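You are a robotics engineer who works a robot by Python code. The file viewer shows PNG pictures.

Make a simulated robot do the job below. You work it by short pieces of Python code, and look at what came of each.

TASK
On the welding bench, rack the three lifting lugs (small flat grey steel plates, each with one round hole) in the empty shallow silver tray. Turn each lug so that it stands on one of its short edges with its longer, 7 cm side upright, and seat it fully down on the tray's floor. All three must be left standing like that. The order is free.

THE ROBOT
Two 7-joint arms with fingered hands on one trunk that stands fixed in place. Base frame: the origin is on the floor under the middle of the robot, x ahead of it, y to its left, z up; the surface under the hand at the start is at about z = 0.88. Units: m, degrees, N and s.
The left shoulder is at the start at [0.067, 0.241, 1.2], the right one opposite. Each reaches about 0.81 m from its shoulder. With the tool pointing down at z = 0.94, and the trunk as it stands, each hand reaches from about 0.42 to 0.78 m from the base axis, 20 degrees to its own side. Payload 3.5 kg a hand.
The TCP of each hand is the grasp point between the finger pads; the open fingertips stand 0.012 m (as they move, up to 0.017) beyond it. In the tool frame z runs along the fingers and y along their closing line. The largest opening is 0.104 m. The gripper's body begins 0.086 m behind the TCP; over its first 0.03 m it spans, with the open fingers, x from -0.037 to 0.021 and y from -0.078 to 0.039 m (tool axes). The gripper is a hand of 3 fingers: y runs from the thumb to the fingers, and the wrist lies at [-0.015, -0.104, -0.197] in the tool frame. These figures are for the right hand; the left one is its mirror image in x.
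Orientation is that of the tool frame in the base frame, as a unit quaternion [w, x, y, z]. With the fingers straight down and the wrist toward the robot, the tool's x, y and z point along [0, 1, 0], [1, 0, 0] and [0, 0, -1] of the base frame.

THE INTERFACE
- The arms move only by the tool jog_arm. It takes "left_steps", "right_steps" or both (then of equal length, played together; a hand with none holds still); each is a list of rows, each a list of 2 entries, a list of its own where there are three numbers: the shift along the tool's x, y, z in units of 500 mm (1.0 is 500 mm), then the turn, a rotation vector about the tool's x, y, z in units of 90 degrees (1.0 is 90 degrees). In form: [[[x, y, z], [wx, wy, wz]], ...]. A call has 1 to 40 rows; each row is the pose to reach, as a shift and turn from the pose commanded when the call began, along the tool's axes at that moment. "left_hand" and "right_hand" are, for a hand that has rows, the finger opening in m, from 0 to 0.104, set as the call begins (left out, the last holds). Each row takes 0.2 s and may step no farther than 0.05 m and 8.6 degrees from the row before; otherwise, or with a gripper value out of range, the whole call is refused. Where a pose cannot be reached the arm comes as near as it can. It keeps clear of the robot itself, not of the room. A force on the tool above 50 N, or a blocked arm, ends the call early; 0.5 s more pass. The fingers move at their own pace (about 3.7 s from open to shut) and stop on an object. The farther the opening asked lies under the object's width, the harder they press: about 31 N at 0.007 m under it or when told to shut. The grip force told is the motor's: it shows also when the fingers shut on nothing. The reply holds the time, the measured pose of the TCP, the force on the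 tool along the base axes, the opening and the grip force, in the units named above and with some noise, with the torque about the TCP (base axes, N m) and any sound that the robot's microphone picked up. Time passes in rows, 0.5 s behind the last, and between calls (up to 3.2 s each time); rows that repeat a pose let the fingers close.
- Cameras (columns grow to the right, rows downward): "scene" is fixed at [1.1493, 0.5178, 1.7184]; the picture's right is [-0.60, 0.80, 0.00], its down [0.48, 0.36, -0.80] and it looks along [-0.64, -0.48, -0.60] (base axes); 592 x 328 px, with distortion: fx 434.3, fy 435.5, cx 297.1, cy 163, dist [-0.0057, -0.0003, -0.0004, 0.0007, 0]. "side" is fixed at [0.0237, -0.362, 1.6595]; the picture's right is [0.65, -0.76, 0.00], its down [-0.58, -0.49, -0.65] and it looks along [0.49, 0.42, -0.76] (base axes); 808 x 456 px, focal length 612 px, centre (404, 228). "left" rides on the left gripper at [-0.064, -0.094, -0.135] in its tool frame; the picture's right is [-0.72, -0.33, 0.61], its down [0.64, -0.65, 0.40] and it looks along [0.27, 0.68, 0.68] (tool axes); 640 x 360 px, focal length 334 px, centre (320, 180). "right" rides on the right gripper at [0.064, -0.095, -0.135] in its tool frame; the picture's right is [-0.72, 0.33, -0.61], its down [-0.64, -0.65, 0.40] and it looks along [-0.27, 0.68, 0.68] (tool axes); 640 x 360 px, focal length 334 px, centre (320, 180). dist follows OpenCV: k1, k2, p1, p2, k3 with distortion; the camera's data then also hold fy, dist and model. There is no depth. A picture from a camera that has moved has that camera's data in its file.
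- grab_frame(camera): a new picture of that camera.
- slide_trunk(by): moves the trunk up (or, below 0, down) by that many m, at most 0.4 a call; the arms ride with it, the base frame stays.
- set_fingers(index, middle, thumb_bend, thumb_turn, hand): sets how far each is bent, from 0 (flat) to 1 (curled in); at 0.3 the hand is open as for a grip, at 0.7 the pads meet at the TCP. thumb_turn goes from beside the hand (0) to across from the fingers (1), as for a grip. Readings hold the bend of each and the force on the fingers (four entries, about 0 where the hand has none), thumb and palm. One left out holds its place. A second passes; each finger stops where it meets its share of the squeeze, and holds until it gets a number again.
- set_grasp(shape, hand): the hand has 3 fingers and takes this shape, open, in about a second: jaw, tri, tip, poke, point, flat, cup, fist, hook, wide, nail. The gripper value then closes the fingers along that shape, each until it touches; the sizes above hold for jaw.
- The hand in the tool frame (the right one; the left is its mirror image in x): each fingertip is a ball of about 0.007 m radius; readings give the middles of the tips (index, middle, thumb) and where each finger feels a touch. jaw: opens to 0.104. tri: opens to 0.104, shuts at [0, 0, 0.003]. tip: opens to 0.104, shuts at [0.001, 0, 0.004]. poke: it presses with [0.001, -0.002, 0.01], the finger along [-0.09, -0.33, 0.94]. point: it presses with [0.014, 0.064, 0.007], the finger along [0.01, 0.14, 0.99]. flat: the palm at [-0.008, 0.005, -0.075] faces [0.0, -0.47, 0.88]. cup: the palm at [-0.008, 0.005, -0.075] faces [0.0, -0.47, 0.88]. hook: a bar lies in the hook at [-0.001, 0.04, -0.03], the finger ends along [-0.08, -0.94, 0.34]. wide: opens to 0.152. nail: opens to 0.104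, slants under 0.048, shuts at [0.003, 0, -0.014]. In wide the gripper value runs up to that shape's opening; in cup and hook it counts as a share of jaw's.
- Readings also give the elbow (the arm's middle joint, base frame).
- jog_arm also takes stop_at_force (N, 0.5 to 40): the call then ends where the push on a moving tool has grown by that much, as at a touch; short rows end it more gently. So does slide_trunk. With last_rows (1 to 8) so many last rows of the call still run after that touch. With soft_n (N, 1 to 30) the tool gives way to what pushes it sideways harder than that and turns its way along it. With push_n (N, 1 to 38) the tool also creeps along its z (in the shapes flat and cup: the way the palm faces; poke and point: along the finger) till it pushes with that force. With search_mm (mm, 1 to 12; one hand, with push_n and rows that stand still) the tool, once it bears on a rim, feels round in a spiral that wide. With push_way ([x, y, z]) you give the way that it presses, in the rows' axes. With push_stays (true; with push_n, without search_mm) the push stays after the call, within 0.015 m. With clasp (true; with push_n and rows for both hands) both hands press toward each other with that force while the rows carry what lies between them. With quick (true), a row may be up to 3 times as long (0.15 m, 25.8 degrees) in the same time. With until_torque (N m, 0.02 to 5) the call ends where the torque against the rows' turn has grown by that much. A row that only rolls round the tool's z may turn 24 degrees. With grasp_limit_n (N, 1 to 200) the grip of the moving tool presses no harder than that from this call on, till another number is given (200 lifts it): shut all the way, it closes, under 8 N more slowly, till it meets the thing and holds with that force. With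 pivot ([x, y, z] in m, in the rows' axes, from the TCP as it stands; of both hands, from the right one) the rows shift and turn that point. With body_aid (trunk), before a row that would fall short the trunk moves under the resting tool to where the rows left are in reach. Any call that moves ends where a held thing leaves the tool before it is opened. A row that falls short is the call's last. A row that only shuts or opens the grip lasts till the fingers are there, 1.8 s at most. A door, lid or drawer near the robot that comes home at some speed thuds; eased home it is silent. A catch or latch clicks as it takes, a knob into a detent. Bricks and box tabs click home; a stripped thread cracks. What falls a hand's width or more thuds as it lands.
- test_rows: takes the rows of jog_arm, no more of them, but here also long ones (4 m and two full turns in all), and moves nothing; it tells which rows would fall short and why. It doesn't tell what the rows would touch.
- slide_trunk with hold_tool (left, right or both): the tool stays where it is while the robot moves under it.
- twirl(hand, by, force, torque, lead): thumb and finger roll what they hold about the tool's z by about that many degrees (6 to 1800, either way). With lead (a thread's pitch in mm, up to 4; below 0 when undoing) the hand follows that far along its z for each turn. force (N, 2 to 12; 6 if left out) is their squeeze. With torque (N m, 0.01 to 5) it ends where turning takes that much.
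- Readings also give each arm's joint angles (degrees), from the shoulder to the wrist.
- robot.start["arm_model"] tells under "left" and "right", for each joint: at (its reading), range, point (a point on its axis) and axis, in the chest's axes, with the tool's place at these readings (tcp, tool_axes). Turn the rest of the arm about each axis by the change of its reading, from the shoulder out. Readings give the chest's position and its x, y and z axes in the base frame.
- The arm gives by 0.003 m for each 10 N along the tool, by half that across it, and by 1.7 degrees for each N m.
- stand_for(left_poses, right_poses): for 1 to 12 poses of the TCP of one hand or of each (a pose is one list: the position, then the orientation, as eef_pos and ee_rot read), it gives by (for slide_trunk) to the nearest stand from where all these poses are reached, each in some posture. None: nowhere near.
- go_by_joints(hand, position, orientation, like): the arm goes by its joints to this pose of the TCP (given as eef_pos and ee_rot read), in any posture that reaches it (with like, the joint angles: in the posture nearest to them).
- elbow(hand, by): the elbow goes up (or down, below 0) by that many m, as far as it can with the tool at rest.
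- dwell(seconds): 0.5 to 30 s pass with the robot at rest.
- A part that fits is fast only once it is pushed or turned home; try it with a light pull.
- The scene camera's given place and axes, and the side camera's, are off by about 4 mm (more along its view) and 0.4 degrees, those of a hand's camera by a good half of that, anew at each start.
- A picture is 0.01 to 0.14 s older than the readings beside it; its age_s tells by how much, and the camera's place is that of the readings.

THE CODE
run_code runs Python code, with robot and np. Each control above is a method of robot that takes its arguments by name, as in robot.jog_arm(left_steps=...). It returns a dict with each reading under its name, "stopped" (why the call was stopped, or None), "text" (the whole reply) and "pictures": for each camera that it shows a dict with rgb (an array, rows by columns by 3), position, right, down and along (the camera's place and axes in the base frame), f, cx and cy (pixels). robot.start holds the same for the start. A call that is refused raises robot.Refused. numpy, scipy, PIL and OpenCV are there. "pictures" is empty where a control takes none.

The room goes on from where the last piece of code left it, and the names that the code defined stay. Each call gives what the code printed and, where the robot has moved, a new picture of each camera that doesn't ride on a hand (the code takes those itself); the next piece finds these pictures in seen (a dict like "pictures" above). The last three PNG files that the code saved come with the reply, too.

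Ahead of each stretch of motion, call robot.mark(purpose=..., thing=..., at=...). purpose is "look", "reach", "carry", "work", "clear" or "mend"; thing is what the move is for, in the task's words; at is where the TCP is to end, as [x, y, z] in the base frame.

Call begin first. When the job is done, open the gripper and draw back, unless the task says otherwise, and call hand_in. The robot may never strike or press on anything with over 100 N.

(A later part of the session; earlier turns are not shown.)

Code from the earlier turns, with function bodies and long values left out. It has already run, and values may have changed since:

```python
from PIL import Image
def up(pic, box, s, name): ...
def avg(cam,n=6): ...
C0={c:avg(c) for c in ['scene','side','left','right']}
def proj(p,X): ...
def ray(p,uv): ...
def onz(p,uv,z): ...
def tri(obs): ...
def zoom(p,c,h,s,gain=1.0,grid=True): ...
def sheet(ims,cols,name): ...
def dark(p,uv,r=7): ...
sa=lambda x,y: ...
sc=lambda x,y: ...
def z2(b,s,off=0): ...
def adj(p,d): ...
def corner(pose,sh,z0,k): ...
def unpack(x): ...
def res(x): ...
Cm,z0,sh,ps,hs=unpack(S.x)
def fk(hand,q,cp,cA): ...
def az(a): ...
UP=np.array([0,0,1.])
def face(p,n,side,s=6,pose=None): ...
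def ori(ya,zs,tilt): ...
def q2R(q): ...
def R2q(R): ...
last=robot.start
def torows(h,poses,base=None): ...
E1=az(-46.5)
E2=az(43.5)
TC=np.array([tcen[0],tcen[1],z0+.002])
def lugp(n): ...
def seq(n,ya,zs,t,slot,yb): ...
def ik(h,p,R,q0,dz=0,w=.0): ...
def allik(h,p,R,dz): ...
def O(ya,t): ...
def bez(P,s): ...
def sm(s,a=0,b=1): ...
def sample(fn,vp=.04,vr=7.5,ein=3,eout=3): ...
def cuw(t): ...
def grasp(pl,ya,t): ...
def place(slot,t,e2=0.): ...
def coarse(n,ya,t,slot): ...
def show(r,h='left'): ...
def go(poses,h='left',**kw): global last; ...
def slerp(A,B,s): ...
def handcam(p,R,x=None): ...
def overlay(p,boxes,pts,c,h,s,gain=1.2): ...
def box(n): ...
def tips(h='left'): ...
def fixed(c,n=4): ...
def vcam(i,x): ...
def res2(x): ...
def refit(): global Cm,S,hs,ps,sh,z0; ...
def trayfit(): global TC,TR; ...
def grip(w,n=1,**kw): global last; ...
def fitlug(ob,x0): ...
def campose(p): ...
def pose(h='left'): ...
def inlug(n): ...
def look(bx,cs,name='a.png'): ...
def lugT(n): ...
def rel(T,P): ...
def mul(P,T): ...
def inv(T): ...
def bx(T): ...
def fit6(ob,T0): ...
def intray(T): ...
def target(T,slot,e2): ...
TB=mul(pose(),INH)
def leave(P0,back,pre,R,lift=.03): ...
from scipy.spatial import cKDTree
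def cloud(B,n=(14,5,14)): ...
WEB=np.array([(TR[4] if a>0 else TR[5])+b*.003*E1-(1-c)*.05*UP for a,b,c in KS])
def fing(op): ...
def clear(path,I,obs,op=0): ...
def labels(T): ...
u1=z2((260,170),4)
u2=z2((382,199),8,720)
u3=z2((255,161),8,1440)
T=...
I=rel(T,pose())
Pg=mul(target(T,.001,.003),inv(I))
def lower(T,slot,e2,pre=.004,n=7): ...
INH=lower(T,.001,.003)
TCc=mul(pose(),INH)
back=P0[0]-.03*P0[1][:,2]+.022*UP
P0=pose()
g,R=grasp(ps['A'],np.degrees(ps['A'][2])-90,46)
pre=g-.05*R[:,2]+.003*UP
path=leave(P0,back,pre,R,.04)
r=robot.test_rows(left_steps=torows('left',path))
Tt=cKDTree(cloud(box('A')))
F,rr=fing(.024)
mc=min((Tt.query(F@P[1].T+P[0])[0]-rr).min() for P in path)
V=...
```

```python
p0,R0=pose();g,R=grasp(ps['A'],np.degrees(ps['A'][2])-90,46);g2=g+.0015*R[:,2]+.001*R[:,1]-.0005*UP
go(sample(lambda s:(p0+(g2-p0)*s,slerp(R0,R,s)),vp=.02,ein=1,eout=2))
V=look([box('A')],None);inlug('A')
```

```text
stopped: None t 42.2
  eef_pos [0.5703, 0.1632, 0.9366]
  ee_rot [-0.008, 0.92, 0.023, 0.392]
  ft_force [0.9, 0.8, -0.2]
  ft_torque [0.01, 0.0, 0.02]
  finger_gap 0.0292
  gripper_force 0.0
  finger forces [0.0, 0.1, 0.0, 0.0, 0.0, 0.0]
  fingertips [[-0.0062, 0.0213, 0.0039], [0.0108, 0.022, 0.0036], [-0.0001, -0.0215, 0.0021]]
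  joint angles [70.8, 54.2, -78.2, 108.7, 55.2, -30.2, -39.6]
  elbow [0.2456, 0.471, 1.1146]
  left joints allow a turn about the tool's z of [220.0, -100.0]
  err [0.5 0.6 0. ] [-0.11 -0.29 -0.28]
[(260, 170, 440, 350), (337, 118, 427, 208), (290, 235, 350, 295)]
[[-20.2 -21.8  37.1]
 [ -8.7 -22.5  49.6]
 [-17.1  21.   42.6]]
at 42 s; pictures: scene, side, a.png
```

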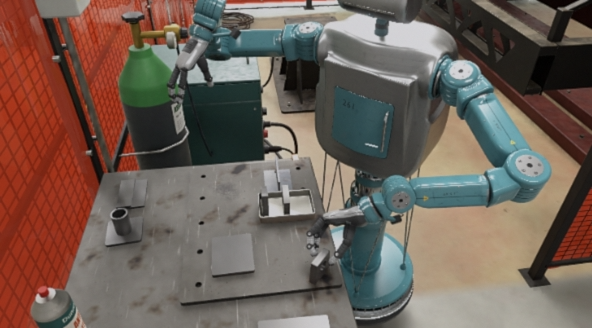

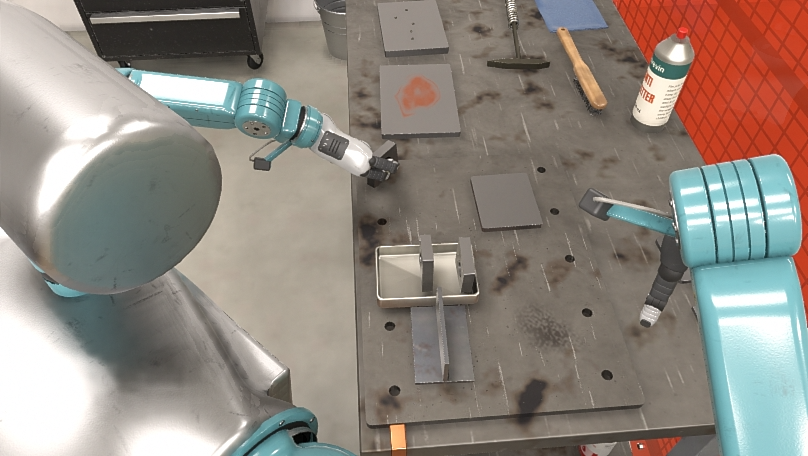

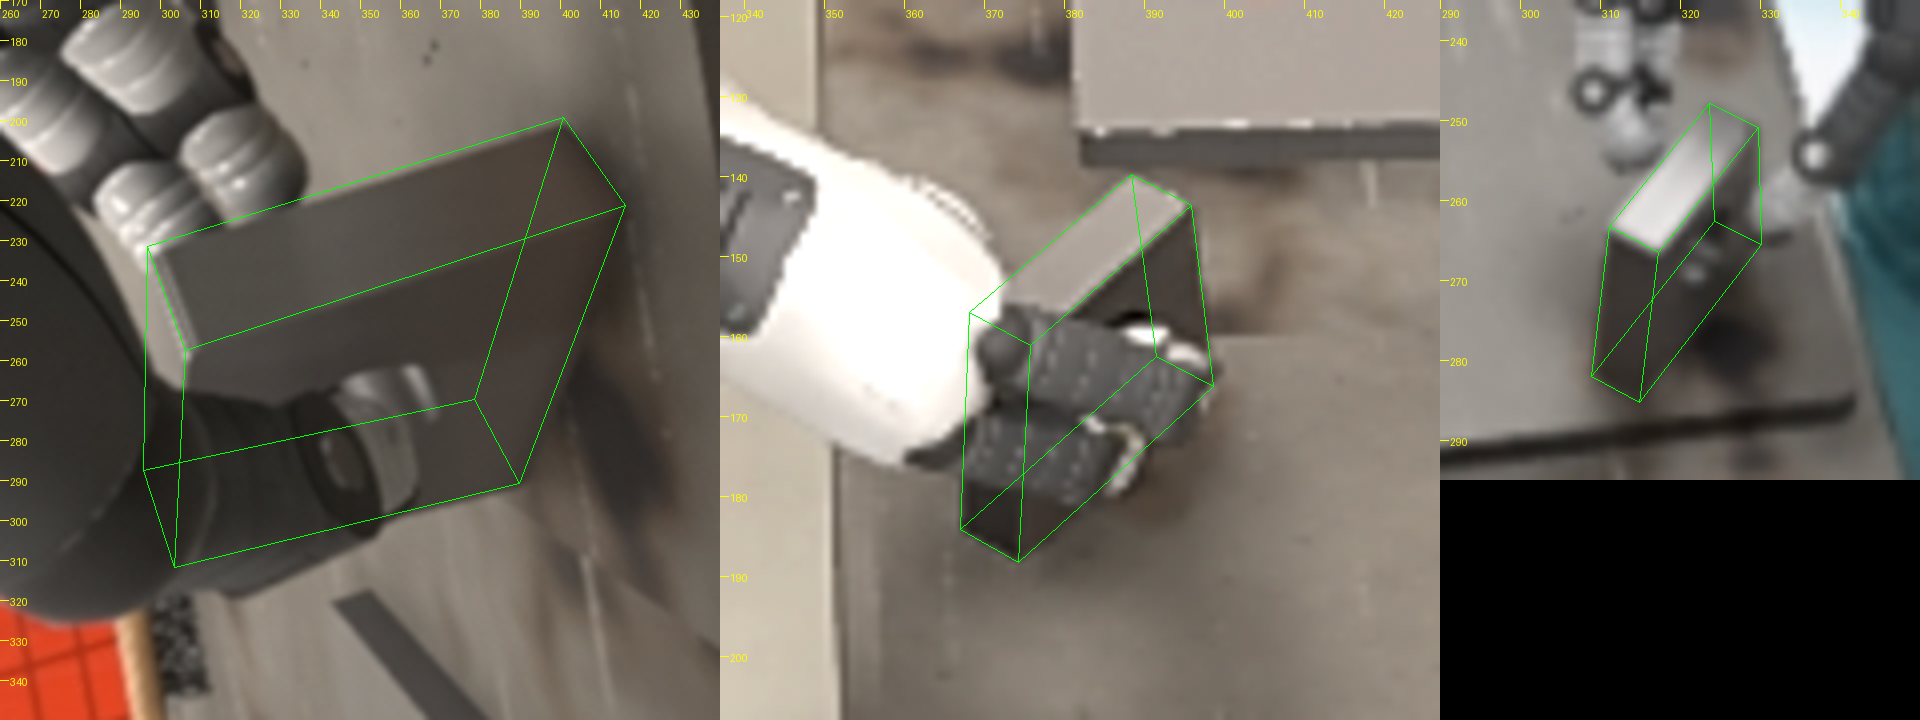

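```python
grip(0.0);ff=last['left_finger forces']
p0,R0=pose();INH=rel(lugT('A'),(p0,R0))
pl,Rb=place(-.053,46-3.2,.004);hov=pl+.034*UP;ya=np.degrees(ps['A'][2])-90
path=sample(lambda s:(bez([p0,p0+.09*UP,hov+.06*UP,hov],s),O(ya+(-46.5-ya)*sm(s,.08,.85),46-100.2*sm(s,.08,.9))),vp=.028,vr=7)
clear(path,INH,[WEB,bx(TB),bx(TCc)]);clear([(pl,Rb)],INH,[bx(TCc)],.02);print([float(round(bx(mul(P,INH))[:,2].min(),3)) for P in path])
r=robot.test_rows(left_steps=torows('left',path));print(len(path),r['text'])
Tt=cKDTree(cloud(bx(TCc)));F,rr=fing(0);mc=min((Tt.query(F@P[1].T+P[0])[0]-rr).min() for P in path)
if 'every row is in reach' in r['text'] and min(ff[0],ff[1])>5 and ff[4]>20 and mc>.015:
    robot.mark(purpose='carry',thing='third lifting lug',at=pl.tolist())
    go(path);V=look([bx(mul(pose(),INH)),bx(TCc)],None);intray(mul(pose(),INH));labels(mul(pose(),INH))
```

```text
stopped: None t 44.1
  eef_pos [0.5705, 0.1631, 0.937]
  ee_rot [-0.008, 0.919, 0.023, 0.393]
  ft_force [0.9, -0.6, -0.4]
  ft_torque [0.03, 0.01, -0.02]
  finger_gap 0.0088
  gripper_force 31.3
  finger forces [18.3, 11.2, 0.0, 0.1, 29.0, 0.0]
  fingertips [[-0.0063, 0.0117, 0.0037], [0.0118, 0.0116, 0.0036], [-0.0016, -0.0134, 0.0035]]
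  joint angles [70.7, 54.2, -78.2, 108.7, 55.1, -30.2, -39.5]
  elbow [0.2456, 0.471, 1.1146]
  left_mean force [-0.03, -0.32, 0.16]
  left_touch [[-0.006, 0.0072, 0.0034], [0.0103, 0.0058, 0.0032], [-0.0008, -0.0087, 0.003]]
  right_mean force [0.0, 0.18, -0.1]
  left joints allow a turn about the tool's z of [220.0, -100.0]
lug [174, 171, 160, 144, 132, 121, 111, 103, 96, 89, 82, 73, 64, 56, 49, 46, 44, 41, 39, 39, 39]
hand [130, 129, 125, 121, 118, 115, 114, 112, 107, 103, 98, 92, 86, 81, 77, 69, 61, 53, 42, 30, 25]
lug [39]
hand [7]
[0.899, 0.912, 0.927, 0.934, 0.937, 0.939, 0.94, 0.941, 0.942, 0.943, 0.945, 0.947, 0.949, 0.951, 0.954, 0.956, 0.958, 0.958, 0.949, 0.938, 0.931]
21 every row is in reach
left fingertips at the last pose, as now bent (base frame): [[0.449, 0.011, 0.982], [0.456, 0.018, 0.968], [0.434, 0.031, 0.978]]
stopped: None t 48.6
  eef_pos [0.4462, 0.0235, 0.9799]
  ee_rot [0.171, 0.824, 0.333, -0.425]
  ft_force [-0.3, 0.1, -3.3]
  ft_torque [0.06, -0.04, 0.0]
  finger_gap 0.0079
  gripper_force 30.4
  finger forces [17.1, 13.1, 0.0, 0.0, 30.0, 0.0]
  fingertips [[-0.0063, 0.0117, 0.0037], [0.0132, 0.0104, 0.0026], [-0.0001, -0.0142, 0.0029]]
  joint angles [65.3, 37.7, -64.9, 92.1, 115.9, -54.4, 5.9]
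  elbow [0.2878, 0.4044, 1.0712]
  left_touch [[-0.0052, 0.0065, 0.0045], [0.0124, 0.0056, 0.003], [-0.0004, -0.0095, 0.0033]]
  left joints allow a turn about the tool's z of [80.0, -150.0]
  err [1.8 0.9 1.6] [-0.01  0.01  0.37]
[(260, 170, 440, 350), (344, 200, 434, 290), (275, 160, 335, 220)]
[[-44.7 -12.1 107.7]
 [-45.   44.4  90. ]
 [-61.  -12.1 107.8]
 [-61.3  44.4  90. ]
 [-44.9 -24.7  40. ]
 [-45.2  34.4  36.2]
 [-61.3 -24.8  40.1]
 [-61.5  34.3  36.2]]
{(-1, -1, 0): (566, 116), (-1, -1, 1): (150, 246), (-1, 1, 0): (629, 204), (-1, 1, 1): (188, 349), (1, -1, 0): (478, 398), (1, -1, 1): (146, 470), (1, 1, 0): (523, 482), (1, 1, 1): (177, 567)}
{(-1, -1, 0): (1135, 321), (-1, -1, 1): (1120, 143), (-1, 1, 0): (1040, 325), (-1, 1, 1): (1031, 147), (1, -1, 0): (1140, 613), (1, -1, 1): (1125, 371), (1, 1, 0): (1050, 617), (1, 1, 1): (1039, 375)}
{(-1, -1, 0): (1654, 108), (-1, -1, 1): (1677, 261), (-1, 1, 0): (1703, 104), (-1, 1, 1): (1727, 257), (1, -1, 0): (1649, 240), (1, -1, 1): (1671, 364), (1, 1, 0): (1696, 236), (1, 1, 1): (1720, 360)}
at 49 s; pictures: scene, side, a.png
```

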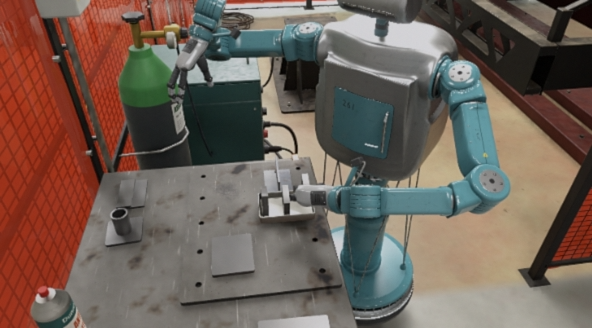

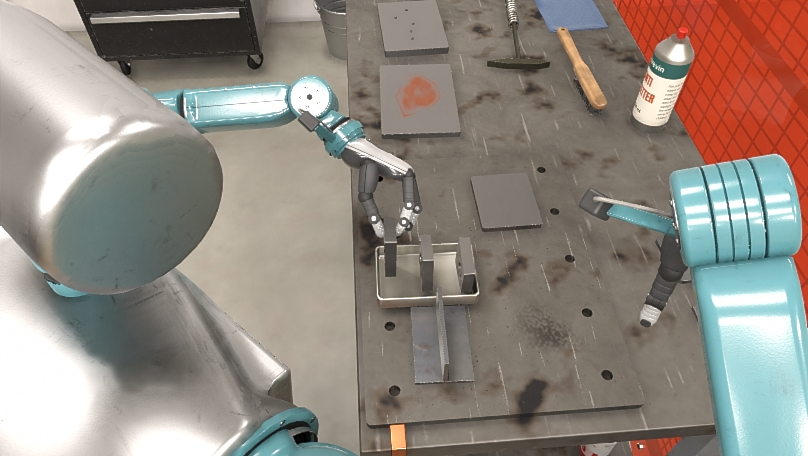

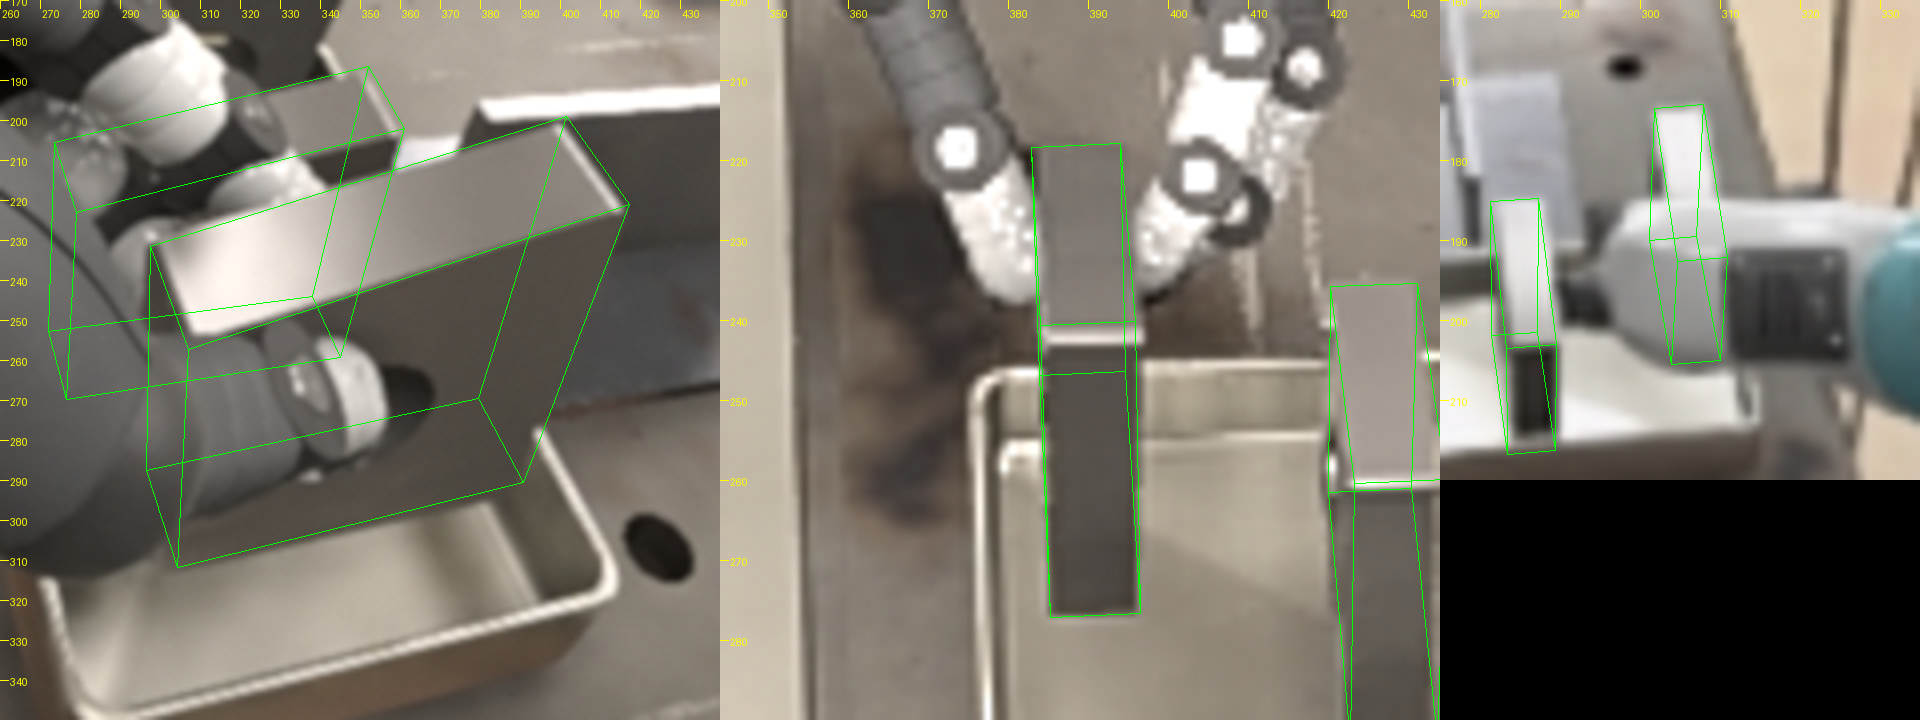

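```python
u1=z2((260,170),4);u2=z2((344,200),8,720);u3=z2((275,160),8,1440)
T0=mul(pose(),INH)
T=fit6([(V[0],{(-1,-1,0):u1(559,123),(-1,1,0):u1(627,213),(-1,-1,1):u1(155,248),(1,1,0):u1(513,494)}),
(V[1],{(-1,-1,0):u2(1139,338),(-1,1,0):u2(1043,341),(-1,-1,1):u2(1123,145),(-1,1,1):u2(1034,148),(1,-1,0):u2(1138,614),(1,1,0):u2(1048,617)}),
(V[2],{(-1,-1,0):u3(1654,109),(-1,1,0):u3(1704,105)})],T0)
intray(T);V=look([bx(T)],None,'b.png')
I=rel(T,pose());Pg=mul(target(T,-.0545,.003),inv(I));clear([Pg],I,[bx(TCc)],.021)
if np.abs(bx(T)-bx(T0)).max()<.005:
    INH=lower(T,-.0545,.003)
    V=look([bx(mul(pose(),INH)),bx(TCc)],None);intray(mul(pose(),INH))
```

```text
shift [-0.1  0.3 -1.4] rot [2.  1.  0.5] 1.0 0.38
[[-43.9 -13.1 105.3]
 [-45.   44.   89.6]
 [-60.2 -13.3 105.7]
 [-61.3  43.8  90. ]
 [-45.3 -23.3  37.2]
 [-46.1  35.9  35.5]
 [-61.6 -23.5  37.6]
 [-62.4  35.7  35.8]]
[(260, 170, 440, 350), (344, 201, 434, 291), (275, 160, 335, 220)]
lug [39]
hand [6]
stopped: None t 51.8
  eef_pos [0.442, 0.0198, 0.9423]
  ee_rot [0.173, 0.834, 0.323, -0.412]
  ft_force [1.3, -0.8, 4.0]
  ft_torque [0.0, -0.08, -0.01]
  finger_gap 0.0078
  gripper_force 30.5
  finger forces [19.6, 13.0, 0.0, 0.1, 30.9, 0.0]
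  fingertips [[-0.0055, 0.0096, 0.0039], [0.0112, 0.0097, 0.003], [-0.0001, -0.0142, 0.0029]]
  joint angles [61.0, 36.2, -64.9, 89.7, 114.7, -53.2, -0.3]
  elbow [0.2806, 0.4001, 1.0548]
  left_touch [[-0.0062, 0.0067, 0.0031], [0.0133, 0.0062, 0.0036], [-0.0004, -0.011, 0.0027]]
  left joints allow a turn about the tool's z of [80.0, -160.0]
  err [-1.3 -0.7  2. ] [-0.28  0.24 -0.25]
height over goal [-1.3 -0.7 -1.7]
[(260, 170, 440, 350), (344, 219, 434, 309), (276, 169, 336, 229)]
[[-46.9 -19.5  67. ]
 [-46.7  37.9  52.5]
 [-63.3 -19.4  67. ]
 [-63.   38.   52.5]
 [-46.9 -28.3  -1.3]
 [-46.7  30.9  -1.8]
 [-63.3 -28.3  -1.3]
 [-63.   31.   -1.8]]
at 52 s; pictures: scene, side, b.png, a.png
```

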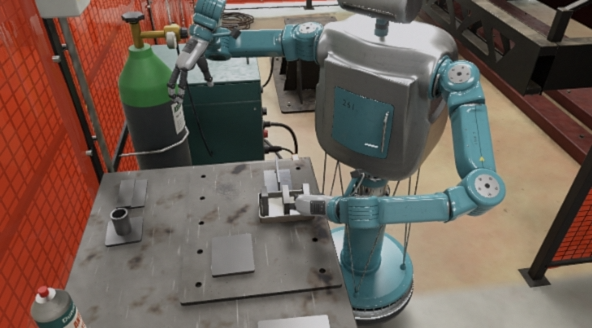

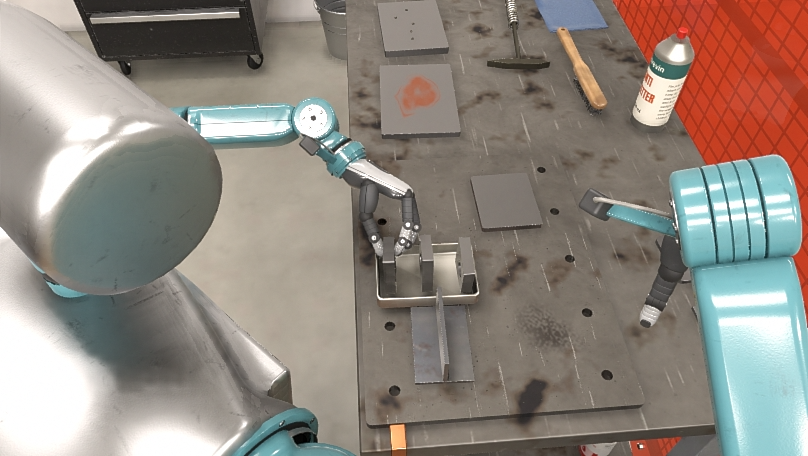

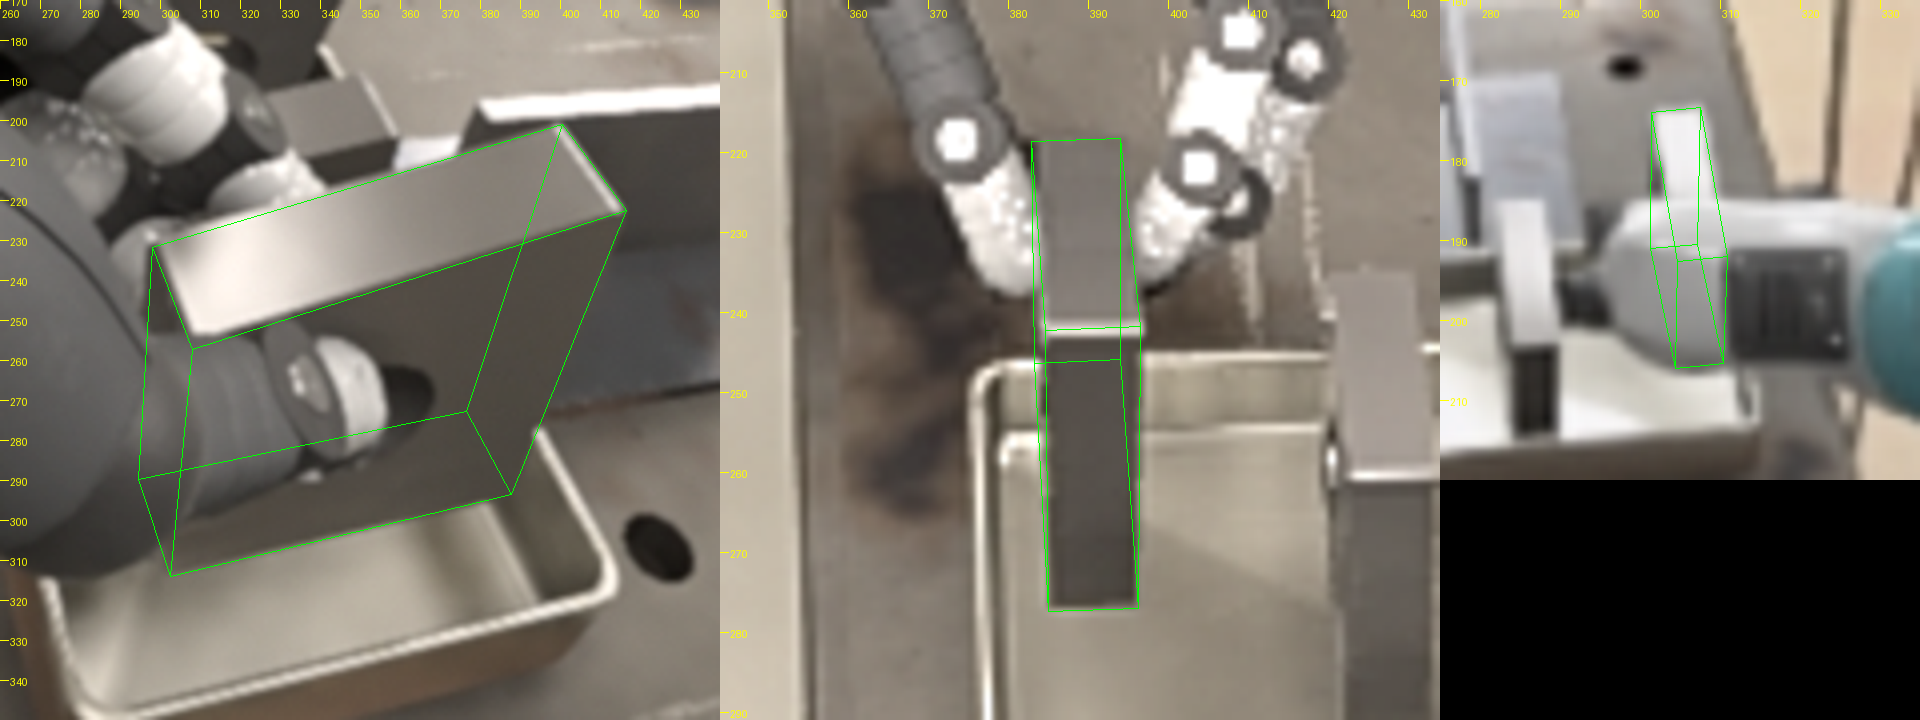

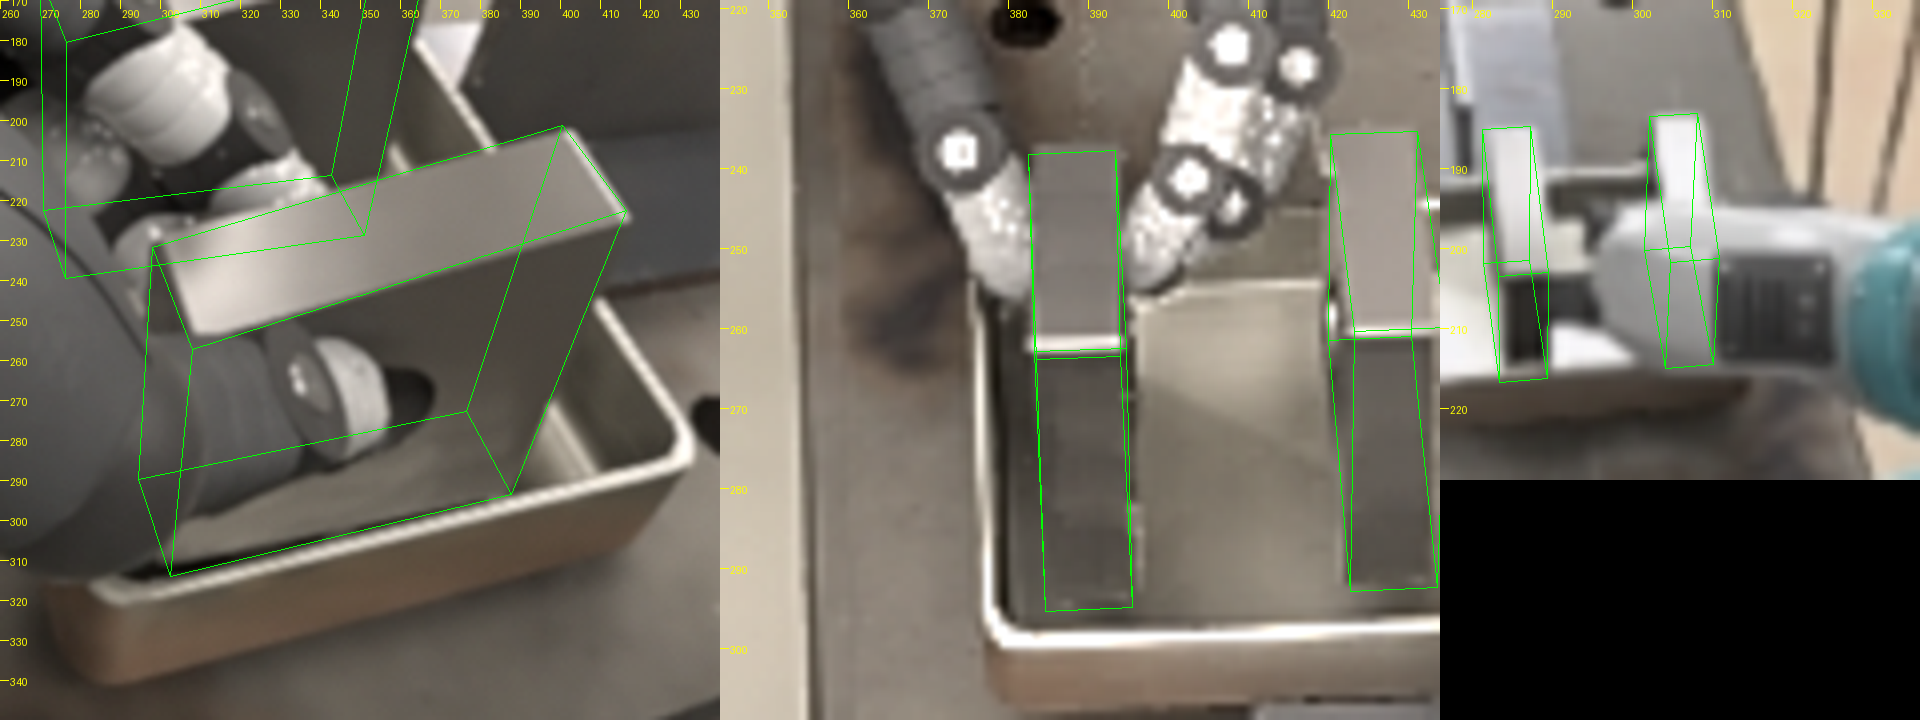

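```python
TA=mul(pose(),INH)
P0=pose();back=P0[0]-.04*P0[1][:,2]+.028*UP;end=np.array([.51,.15,1.12])
robot.mark(purpose='clear',thing='third lifting lug',at=end.tolist())
grip(.028)
if last['left_finger_gap']>.024:
    P0=pose();go(sample(lambda s:(P0[0]+(back-P0[0])*s,P0[1]),vp=.028,ein=3,eout=0))
    P0=pose();go(sample(lambda s:(P0[0]+(end-P0[0])*s,slerp(P0[1],O(-46.5,-25),s)),vp=.02,ein=1,eout=3),left_hand=.104)
    s=fixed('side',6);c=fixed('scene',6)
    sheet([zoom(s,(428,268),60,7)[0],zoom(c,(286,200),35,12)[0]],2,'a.png')
    ideal=[bx(target(T,*((bx(T)[bx(T)[:,2].argsort()[:4]].mean(0)-TC)@np.array([E1,E2]).T))) for T in(TA,TCc,TB)]
    sheet([overlay(s,ideal,[],(428,268),60,7)[0],overlay(c,ideal,[],(286,200),35,12)[0]],2,'b.png')
    sheet([Image.fromarray(np.clip(np.abs(a['rgb'].astype(int)-C0[k]['rgb'])*3,0,255).astype(np.uint8)) for a,k in[(s,'side'),(c,'scene')]],2,'c.png')
```

```text
stopped: None t 53.7
  eef_pos [0.442, 0.0201, 0.9419]
  ee_rot [0.171, 0.833, 0.324, -0.414]
  ft_force [-1.0, 0.0, 0.3]
  ft_torque [-0.01, -0.03, 0.05]
  finger_gap 0.0309
  gripper_force 0.0
  finger forces [0.0, 0.3, 0.0, 0.1, 0.1, 0.0]
  fingertips [[-0.0057, 0.0219, 0.0041], [0.0121, 0.0246, 0.0018], [0.0003, -0.0222, 0.003]]
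  joint angles [61.0, 36.2, -64.9, 89.6, 114.7, -53.4, -0.2]
  elbow [0.2845, 0.396, 1.0542]
  left_mean force [-0.16, -0.05, -0.5]
  left_touch [None, [0.011, 0.0499, -0.0115], None]
  right_mean force [0.13, 0.05, 0.14]
  left joints allow a turn about the tool's z of [80.0, -160.0]
stopped: None t 55.4
  eef_pos [0.4618, 0.0451, 0.9914]
  ee_rot [0.171, 0.833, 0.324, -0.414]
  ft_force [0.0, 0.9, 0.4]
  ft_torque [0.06, -0.02, -0.03]
  finger_gap 0.0287
  gripper_force 0.2
  finger forces [0.0, 0.0, 0.0, 0.0, 0.0, 0.0]
  fingertips [[-0.0057, 0.0219, 0.0041], [0.011, 0.0223, 0.0045], [0.0003, -0.0222, 0.003]]
  joint angles [66.0, 37.7, -61.5, 88.1, 117.5, -59.7, 2.1]
  elbow [0.2903, 0.4053, 1.0759]
  left joints allow a turn about the tool's z of [70.0, -150.0]
  err [-1.6  0.4 -1. ] [-0.05  0.06 -0.07]
stopped: None t 58.0
  eef_pos [0.5093, 0.1474, 1.1199]
  ee_rot [0.082, 0.906, 0.363, -0.2]
  ft_force [-0.6, 0.0, -0.1]
  ft_torque [0.02, -0.01, 0.02]
  finger_gap 0.0973
  gripper_force 0.1
  finger forces [0.0, 0.0, 0.1, 0.0, 0.0, 0.1]
  fingertips [[-0.006, 0.0579, 0.0031], [0.0105, 0.0585, 0.0038], [-0.0006, -0.0594, 0.0008]]
  joint angles [89.9, 45.4, -60.3, 89.4, 107.3, -76.7, 5.9]
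  elbow [0.299, 0.4388, 1.1831]
  left joints allow a turn about the tool's z of [70.0, -150.0]
  err [ 0.7 -1.6  0.8] [-0.16 -0.36  0.25]
at 60 s; pictures: scene, side, a.png, b.png, c.png
```

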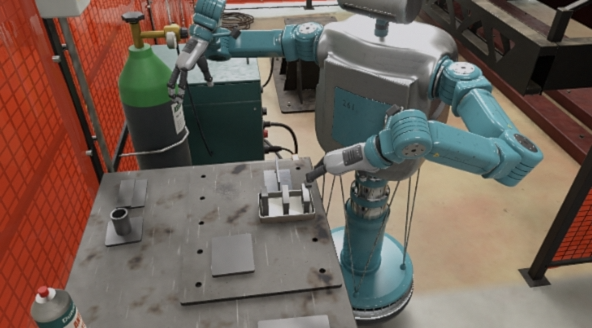

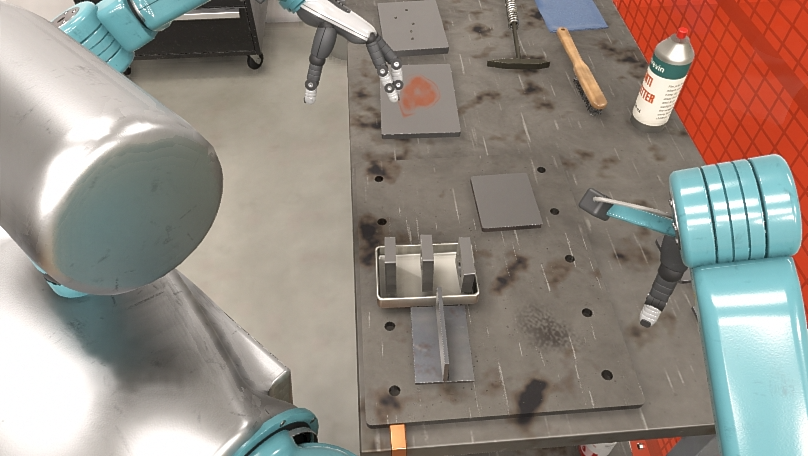

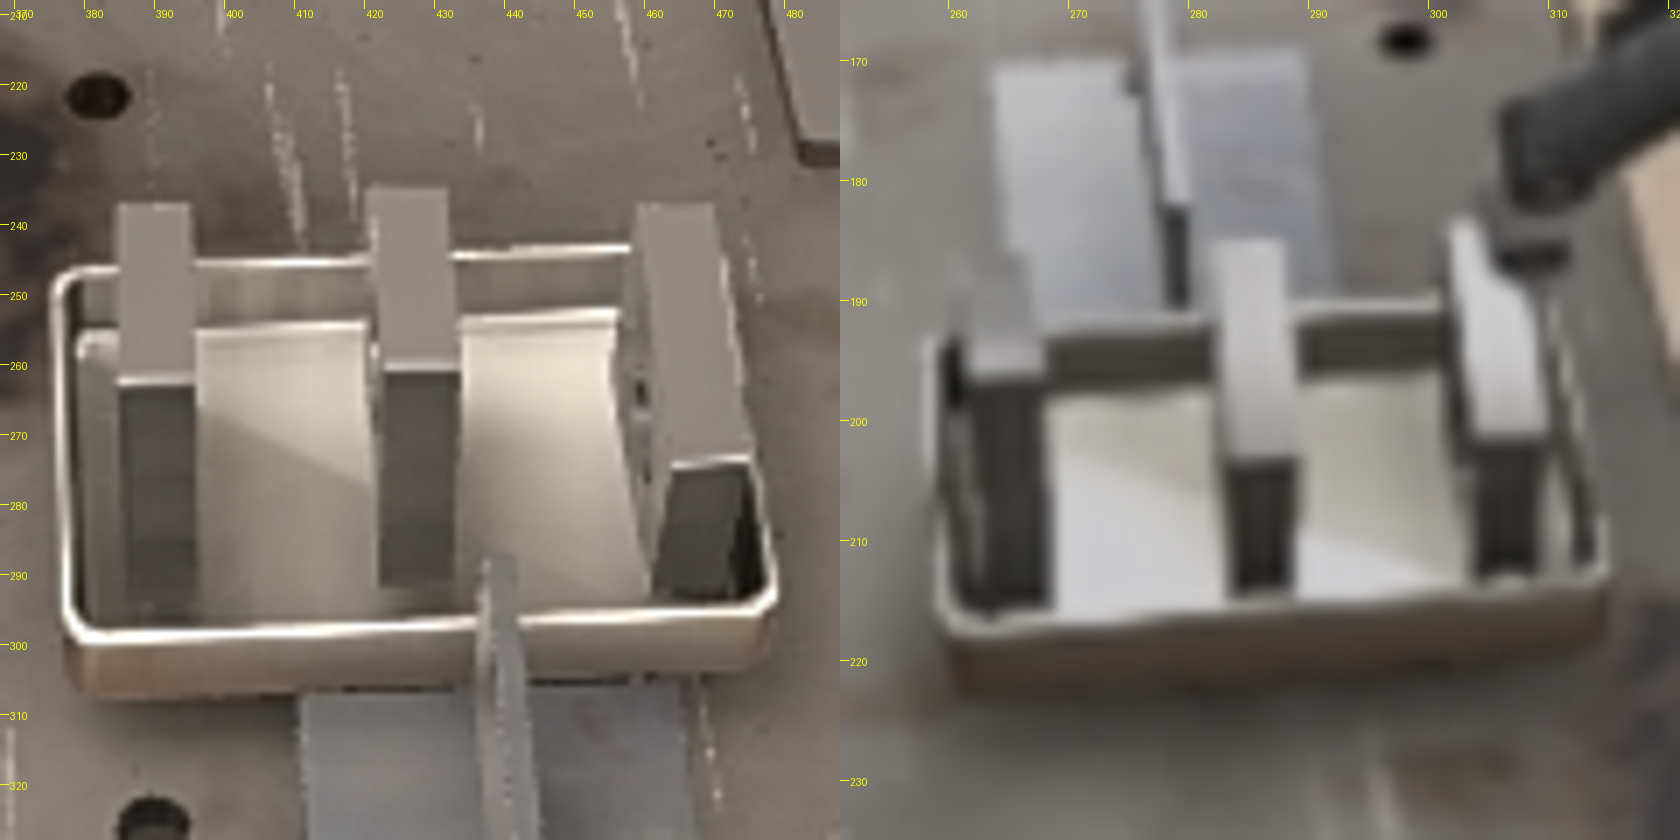

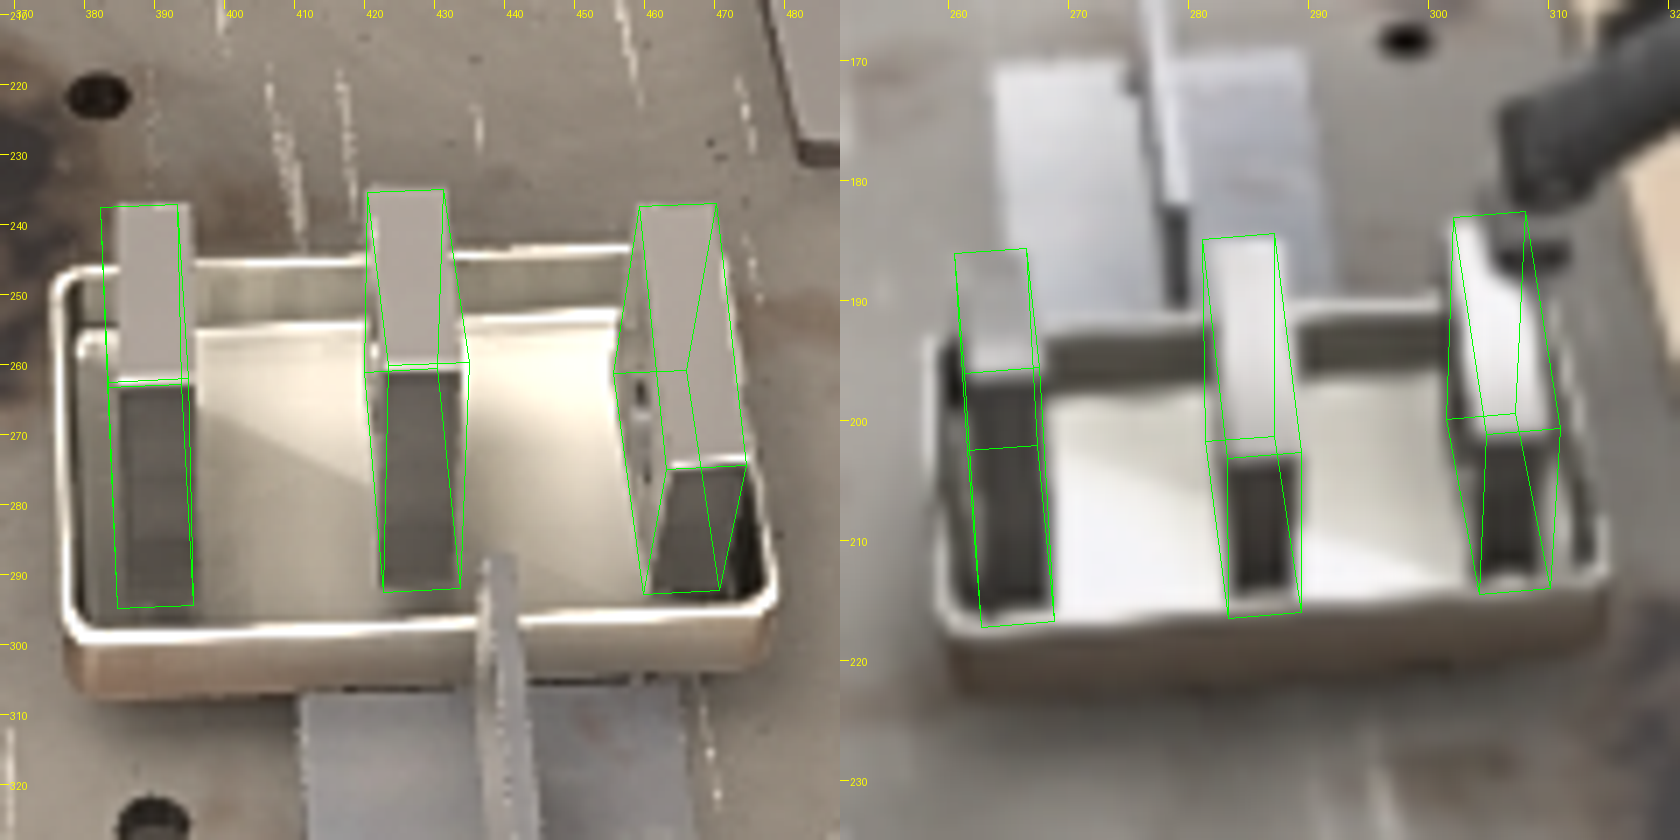

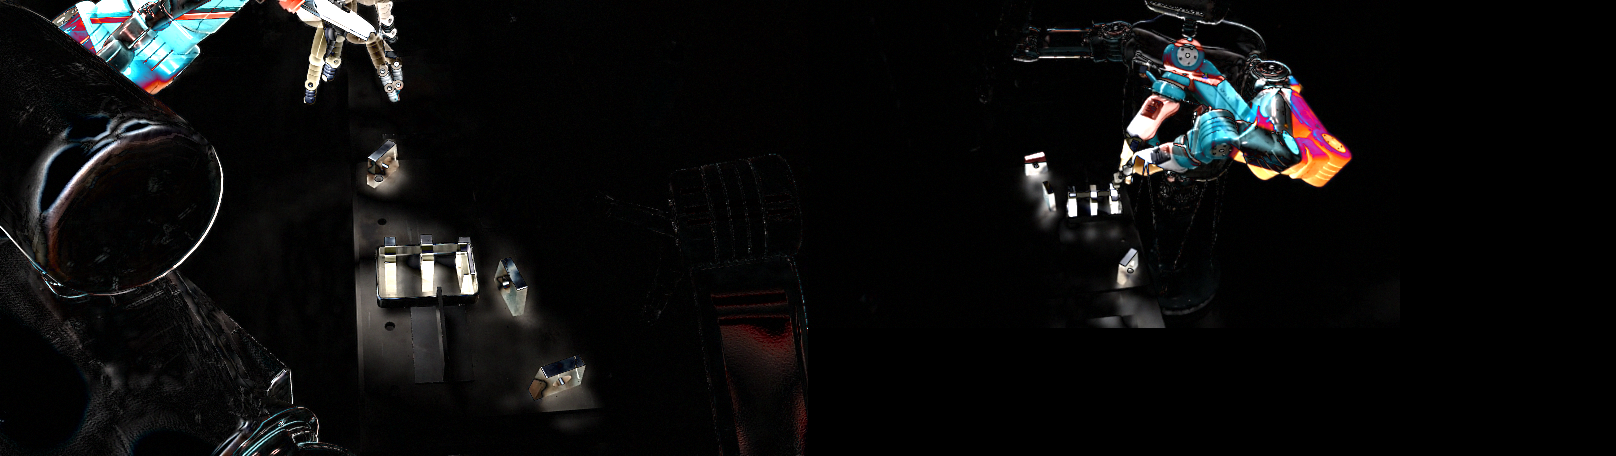

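Request:
hand_in()

```text
Handed in.
```

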